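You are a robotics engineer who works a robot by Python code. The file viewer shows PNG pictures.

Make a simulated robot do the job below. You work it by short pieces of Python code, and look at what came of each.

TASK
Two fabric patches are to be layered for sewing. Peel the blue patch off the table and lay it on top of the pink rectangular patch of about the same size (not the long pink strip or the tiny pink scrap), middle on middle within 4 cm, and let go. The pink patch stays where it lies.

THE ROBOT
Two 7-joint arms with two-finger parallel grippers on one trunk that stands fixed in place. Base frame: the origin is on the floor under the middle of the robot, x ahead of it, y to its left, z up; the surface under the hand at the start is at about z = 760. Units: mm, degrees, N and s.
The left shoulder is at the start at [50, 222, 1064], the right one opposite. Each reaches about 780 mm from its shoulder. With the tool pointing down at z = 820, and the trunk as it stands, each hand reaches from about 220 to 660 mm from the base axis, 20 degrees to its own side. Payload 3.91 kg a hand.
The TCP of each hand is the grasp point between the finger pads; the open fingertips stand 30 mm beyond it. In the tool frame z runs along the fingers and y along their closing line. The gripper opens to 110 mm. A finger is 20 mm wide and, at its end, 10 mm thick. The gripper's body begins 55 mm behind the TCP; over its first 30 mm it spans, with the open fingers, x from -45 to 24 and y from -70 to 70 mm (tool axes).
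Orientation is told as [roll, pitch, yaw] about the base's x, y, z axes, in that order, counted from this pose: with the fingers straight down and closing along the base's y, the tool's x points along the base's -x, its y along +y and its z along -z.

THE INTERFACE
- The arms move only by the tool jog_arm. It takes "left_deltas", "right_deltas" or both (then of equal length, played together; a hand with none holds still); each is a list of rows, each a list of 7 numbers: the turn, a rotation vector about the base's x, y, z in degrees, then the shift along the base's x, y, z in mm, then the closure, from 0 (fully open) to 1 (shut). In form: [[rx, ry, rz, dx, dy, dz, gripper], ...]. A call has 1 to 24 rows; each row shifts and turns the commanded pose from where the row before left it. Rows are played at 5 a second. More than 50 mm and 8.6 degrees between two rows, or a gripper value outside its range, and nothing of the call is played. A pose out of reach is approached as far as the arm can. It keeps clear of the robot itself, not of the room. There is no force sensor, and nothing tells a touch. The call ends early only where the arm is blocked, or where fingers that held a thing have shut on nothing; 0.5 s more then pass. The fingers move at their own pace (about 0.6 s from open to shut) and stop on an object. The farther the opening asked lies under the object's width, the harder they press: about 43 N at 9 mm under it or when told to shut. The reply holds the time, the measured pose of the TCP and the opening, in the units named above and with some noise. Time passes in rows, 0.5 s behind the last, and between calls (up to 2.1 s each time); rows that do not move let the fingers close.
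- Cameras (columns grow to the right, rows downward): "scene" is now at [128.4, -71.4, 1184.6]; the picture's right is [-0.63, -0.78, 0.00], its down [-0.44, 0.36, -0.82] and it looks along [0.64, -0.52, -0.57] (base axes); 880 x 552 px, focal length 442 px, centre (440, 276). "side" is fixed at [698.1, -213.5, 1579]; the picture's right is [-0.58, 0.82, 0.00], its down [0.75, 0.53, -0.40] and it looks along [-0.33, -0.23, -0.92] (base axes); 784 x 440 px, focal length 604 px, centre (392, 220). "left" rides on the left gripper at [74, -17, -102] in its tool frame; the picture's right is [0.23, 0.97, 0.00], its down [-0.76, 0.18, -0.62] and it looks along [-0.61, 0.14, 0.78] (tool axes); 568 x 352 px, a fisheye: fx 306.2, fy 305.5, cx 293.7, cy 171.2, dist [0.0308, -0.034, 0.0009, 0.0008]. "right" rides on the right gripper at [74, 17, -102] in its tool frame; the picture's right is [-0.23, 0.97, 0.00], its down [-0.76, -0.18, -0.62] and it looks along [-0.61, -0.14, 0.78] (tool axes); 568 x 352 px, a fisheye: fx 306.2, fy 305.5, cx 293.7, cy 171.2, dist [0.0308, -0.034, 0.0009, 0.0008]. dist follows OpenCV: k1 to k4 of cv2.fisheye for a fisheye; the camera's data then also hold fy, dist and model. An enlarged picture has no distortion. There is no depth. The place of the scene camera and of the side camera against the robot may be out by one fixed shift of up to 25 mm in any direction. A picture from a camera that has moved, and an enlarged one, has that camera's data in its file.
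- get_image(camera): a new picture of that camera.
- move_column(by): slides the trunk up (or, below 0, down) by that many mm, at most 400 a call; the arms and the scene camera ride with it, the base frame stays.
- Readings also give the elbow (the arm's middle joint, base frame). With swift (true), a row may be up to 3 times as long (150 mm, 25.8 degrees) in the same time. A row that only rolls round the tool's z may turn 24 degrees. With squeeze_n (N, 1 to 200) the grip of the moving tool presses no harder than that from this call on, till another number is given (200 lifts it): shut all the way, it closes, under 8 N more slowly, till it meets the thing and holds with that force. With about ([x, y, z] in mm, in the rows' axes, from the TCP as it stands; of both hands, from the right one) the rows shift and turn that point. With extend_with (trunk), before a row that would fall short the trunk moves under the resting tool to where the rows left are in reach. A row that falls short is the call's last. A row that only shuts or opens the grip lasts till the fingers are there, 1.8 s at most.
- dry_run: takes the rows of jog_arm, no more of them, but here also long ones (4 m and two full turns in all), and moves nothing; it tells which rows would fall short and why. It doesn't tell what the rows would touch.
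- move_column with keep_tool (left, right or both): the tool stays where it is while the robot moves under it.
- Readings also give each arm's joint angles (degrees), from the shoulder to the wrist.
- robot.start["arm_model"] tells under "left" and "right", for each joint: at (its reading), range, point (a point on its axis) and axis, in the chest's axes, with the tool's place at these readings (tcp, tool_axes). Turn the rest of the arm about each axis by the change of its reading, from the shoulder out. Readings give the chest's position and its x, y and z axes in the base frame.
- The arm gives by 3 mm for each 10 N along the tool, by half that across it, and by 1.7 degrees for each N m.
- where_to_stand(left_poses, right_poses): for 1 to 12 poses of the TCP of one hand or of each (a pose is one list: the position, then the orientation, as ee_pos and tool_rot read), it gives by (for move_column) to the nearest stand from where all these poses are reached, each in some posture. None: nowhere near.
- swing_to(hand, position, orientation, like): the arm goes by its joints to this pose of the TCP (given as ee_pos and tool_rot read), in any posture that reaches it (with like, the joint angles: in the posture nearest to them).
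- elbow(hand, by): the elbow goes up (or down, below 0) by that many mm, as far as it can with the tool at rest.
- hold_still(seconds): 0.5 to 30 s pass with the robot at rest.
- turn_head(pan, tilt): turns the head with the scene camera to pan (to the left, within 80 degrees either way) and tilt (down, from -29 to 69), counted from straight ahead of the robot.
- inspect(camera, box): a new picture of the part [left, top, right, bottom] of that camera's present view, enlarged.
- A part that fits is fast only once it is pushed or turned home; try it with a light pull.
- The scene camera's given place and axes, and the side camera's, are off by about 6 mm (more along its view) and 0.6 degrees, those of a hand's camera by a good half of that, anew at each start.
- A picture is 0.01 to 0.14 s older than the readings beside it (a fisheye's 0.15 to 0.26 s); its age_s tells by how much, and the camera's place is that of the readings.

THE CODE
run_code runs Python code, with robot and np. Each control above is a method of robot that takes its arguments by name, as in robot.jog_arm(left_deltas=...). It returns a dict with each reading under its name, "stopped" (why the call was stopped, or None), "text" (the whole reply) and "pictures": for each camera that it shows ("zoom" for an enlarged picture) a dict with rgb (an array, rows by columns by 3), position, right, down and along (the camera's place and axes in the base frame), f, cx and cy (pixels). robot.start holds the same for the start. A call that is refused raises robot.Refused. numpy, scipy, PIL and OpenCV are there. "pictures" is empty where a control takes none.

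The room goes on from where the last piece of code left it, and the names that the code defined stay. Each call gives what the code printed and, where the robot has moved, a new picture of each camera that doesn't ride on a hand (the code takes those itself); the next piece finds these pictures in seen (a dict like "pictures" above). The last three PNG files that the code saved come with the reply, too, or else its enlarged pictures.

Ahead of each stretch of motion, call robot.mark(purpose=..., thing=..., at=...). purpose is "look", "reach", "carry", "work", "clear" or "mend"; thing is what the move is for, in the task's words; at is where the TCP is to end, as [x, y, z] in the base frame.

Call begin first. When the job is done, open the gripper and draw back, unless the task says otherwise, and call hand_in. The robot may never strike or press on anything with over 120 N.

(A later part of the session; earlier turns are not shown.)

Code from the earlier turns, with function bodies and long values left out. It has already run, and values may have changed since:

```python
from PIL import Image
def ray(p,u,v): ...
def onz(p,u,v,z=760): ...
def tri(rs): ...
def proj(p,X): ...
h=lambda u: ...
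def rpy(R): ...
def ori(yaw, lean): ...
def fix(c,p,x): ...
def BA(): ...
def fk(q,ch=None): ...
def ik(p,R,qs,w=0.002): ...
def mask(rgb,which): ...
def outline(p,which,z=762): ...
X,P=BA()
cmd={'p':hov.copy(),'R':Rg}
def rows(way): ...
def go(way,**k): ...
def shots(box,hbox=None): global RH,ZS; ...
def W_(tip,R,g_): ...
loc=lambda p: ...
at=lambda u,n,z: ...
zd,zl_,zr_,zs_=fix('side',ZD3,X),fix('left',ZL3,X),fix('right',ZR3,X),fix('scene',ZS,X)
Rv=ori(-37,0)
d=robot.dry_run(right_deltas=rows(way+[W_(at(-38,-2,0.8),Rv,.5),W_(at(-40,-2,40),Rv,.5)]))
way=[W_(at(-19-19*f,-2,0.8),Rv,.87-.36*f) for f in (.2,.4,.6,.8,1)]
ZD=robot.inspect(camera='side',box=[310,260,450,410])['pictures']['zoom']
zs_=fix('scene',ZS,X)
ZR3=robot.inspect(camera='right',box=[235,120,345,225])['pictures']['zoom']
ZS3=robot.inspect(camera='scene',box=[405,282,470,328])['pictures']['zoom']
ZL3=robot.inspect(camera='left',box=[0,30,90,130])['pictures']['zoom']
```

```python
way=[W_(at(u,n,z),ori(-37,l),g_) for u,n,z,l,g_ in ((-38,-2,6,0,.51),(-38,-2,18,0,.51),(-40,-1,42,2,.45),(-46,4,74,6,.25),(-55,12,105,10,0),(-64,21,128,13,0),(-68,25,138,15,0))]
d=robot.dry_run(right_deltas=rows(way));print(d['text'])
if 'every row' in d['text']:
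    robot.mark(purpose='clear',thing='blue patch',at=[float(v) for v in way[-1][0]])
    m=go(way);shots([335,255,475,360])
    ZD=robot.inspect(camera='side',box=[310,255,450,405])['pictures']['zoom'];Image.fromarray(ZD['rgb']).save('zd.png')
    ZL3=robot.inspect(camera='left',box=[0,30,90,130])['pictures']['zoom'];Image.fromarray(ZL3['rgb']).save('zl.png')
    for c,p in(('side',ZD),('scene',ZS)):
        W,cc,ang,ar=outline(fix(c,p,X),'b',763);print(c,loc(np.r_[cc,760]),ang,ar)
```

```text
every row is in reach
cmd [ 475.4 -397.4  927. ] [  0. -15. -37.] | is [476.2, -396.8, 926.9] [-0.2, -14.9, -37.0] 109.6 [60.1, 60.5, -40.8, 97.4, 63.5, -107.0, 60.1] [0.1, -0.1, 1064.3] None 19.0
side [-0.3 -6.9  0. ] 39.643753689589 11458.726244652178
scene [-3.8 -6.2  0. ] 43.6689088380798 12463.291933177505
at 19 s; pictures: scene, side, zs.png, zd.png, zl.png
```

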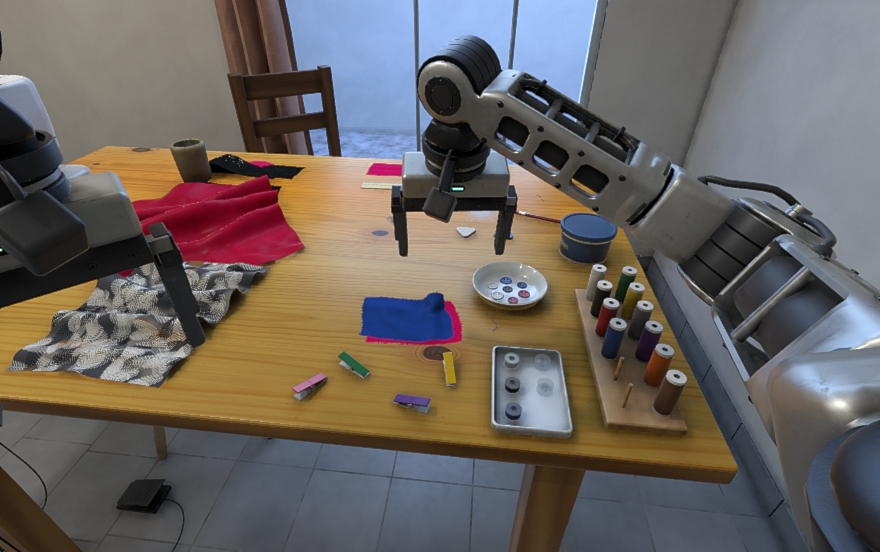

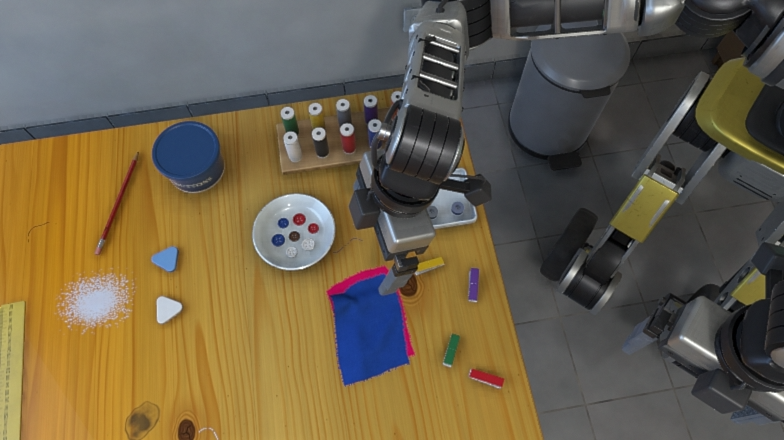

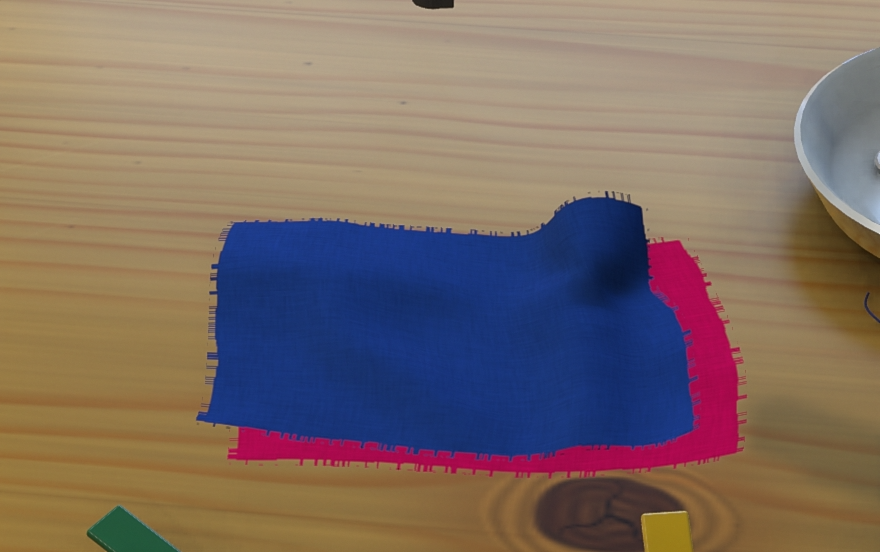

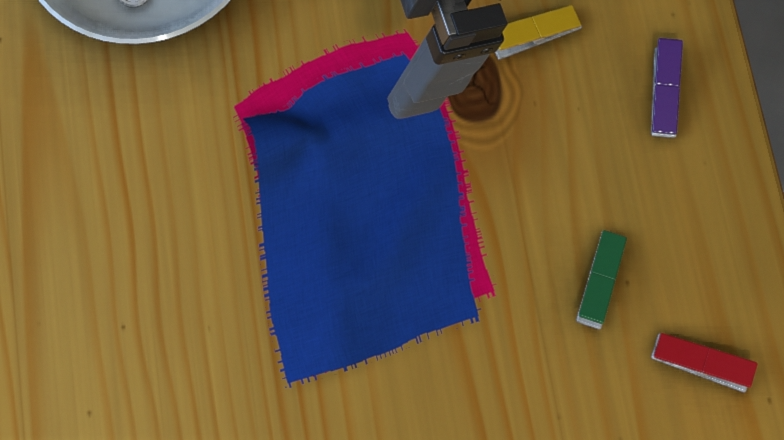

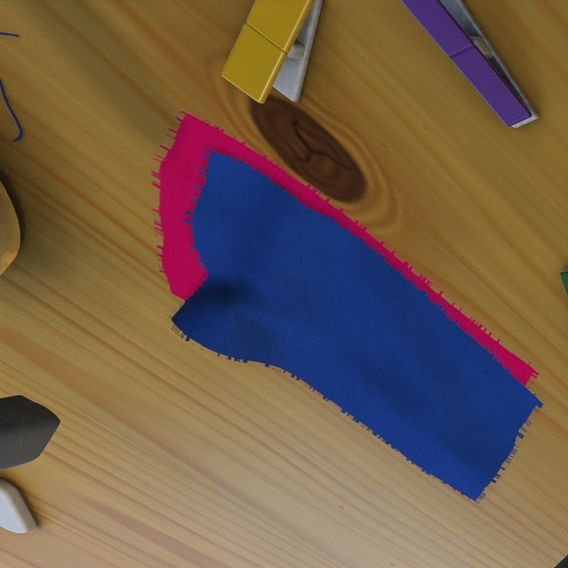

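```python
zd,zl_,zs_=fix('side',ZD,X),fix('left',ZL3,X),fix('scene',ZS,X)
for nm,ud,ul,us in (('b1',(243,119),(172,319),(642,207)),('kink',(288,108),(207,273),(651,290)),('b2',(406,55),(210,151),(694,430)),('b3',(477,318),(541,403),(203,419)),('b4',(287,383),(477,499),(232,223)),('p1',(235,107),(170,292),(680,241))):
    t=tri([ray(zd,*ud),ray(zl_,*ul),ray(zs_,*us)]);print(nm,loc(t[0]),np.round(t[1],1))
ZS3=robot.inspect(camera='scene',box=[405,282,470,328])['pictures']['zoom'];Image.fromarray((255*(ZS3['rgb']/255)**.6).astype(np.uint8)).save('zs.png')
ZD3=robot.inspect(camera='side',box=[318,275,378,325])['pictures']['zoom'];Image.fromarray((255*(ZD3['rgb']/255)**.6).astype(np.uint8)).save('zd.png')
u0=proj(fix('right',RH,X),at(-50,-35,10));print(u0)
ZR3=robot.inspect(camera='right',box=[int(u0[0]-45),max(0,int(u0[1]-45)),int(u0[0]+45),int(u0[1]+45)])['pictures']['zoom'];ZR3['T']=cmd['R'];Image.fromarray((255*(ZR3['rgb']/255)**.6).astype(np.uint8)).resize((1136,1136),Image.LANCZOS).save('zr.png')
```

```text
b1 [-59.9 -46.   15.1] [0.2 0.6 0.5]
kink [-62.4 -23.7   1.6] [0.5 0.5 0.6]
b2 [-70.9  38.9   3.7] [0.4 0.8 0.7]
b3 [62.  32.   3.9] [0.3 0.7 0.4]
b4 [ 63.4 -59.6   0.4] [0.8 0.4 0.6]
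p1 [-71.7 -48.3   0.6] [0.2 0.6 0.6]
[324.7  68.7]
at 19 s; pictures: zs.png, zd.png, zr.png
```

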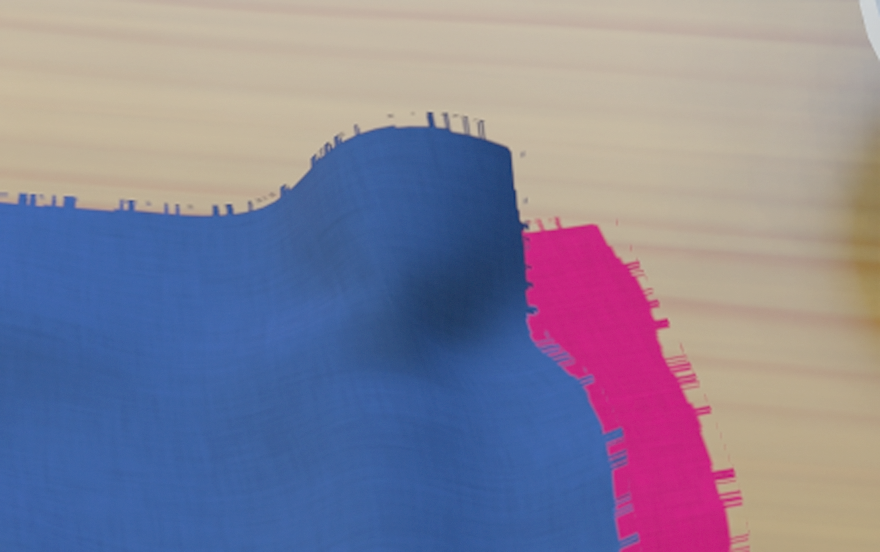

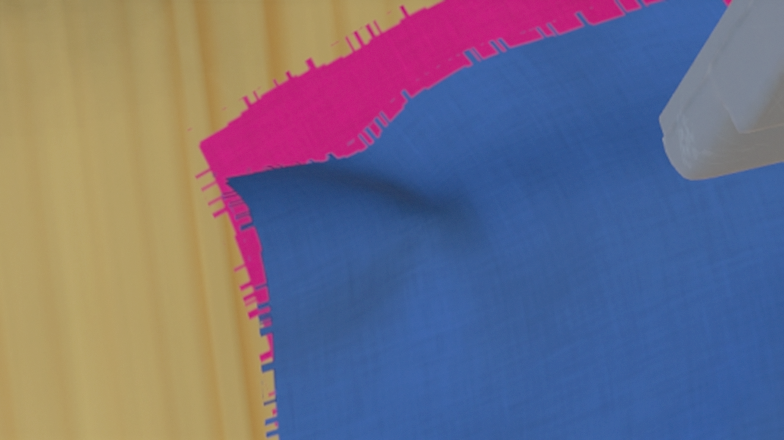

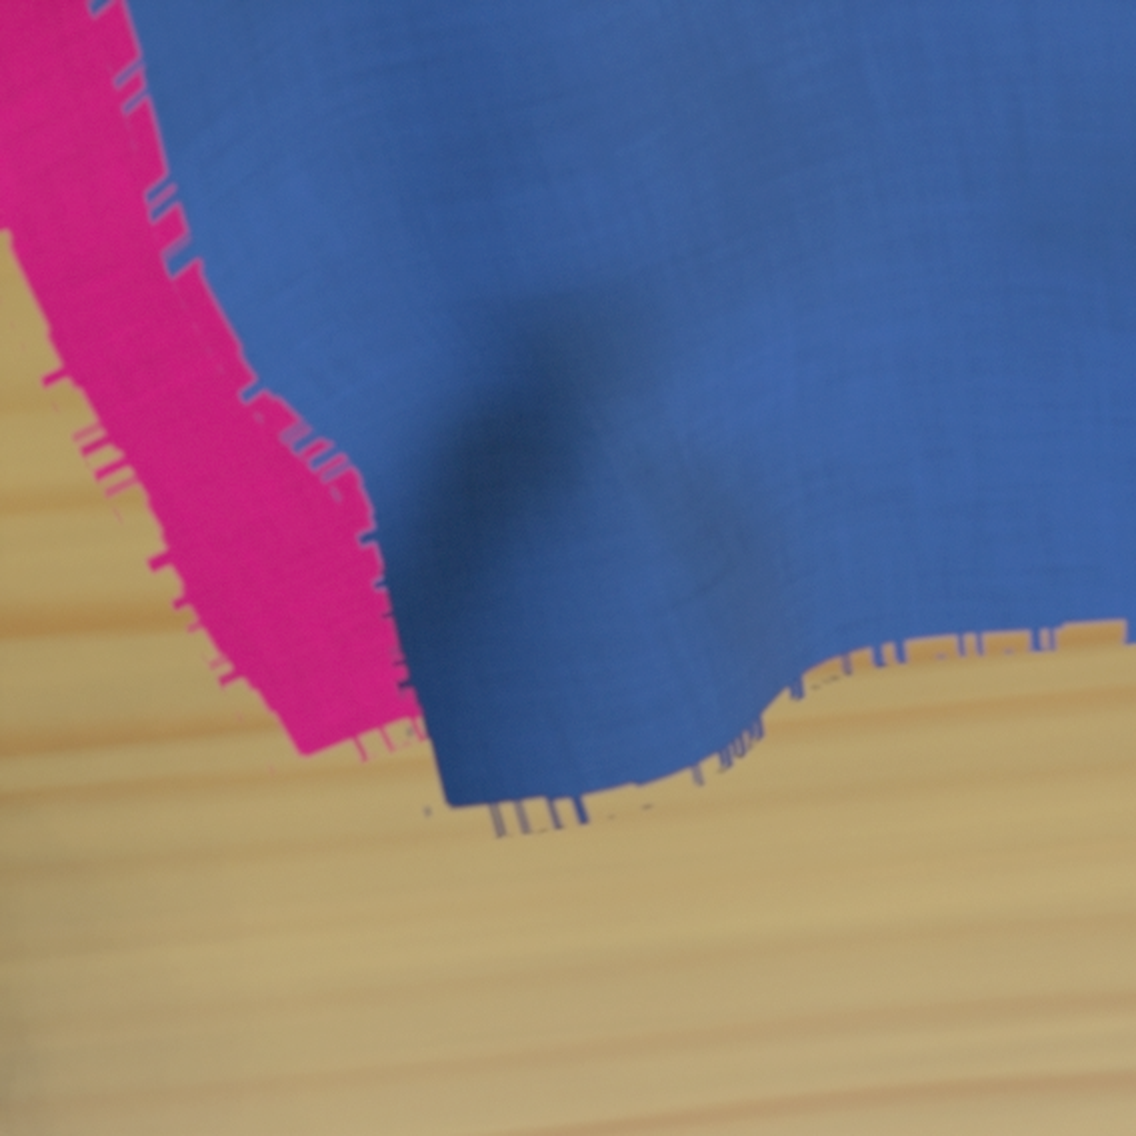

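Request:
hand_in()

```text
Handed in.
```

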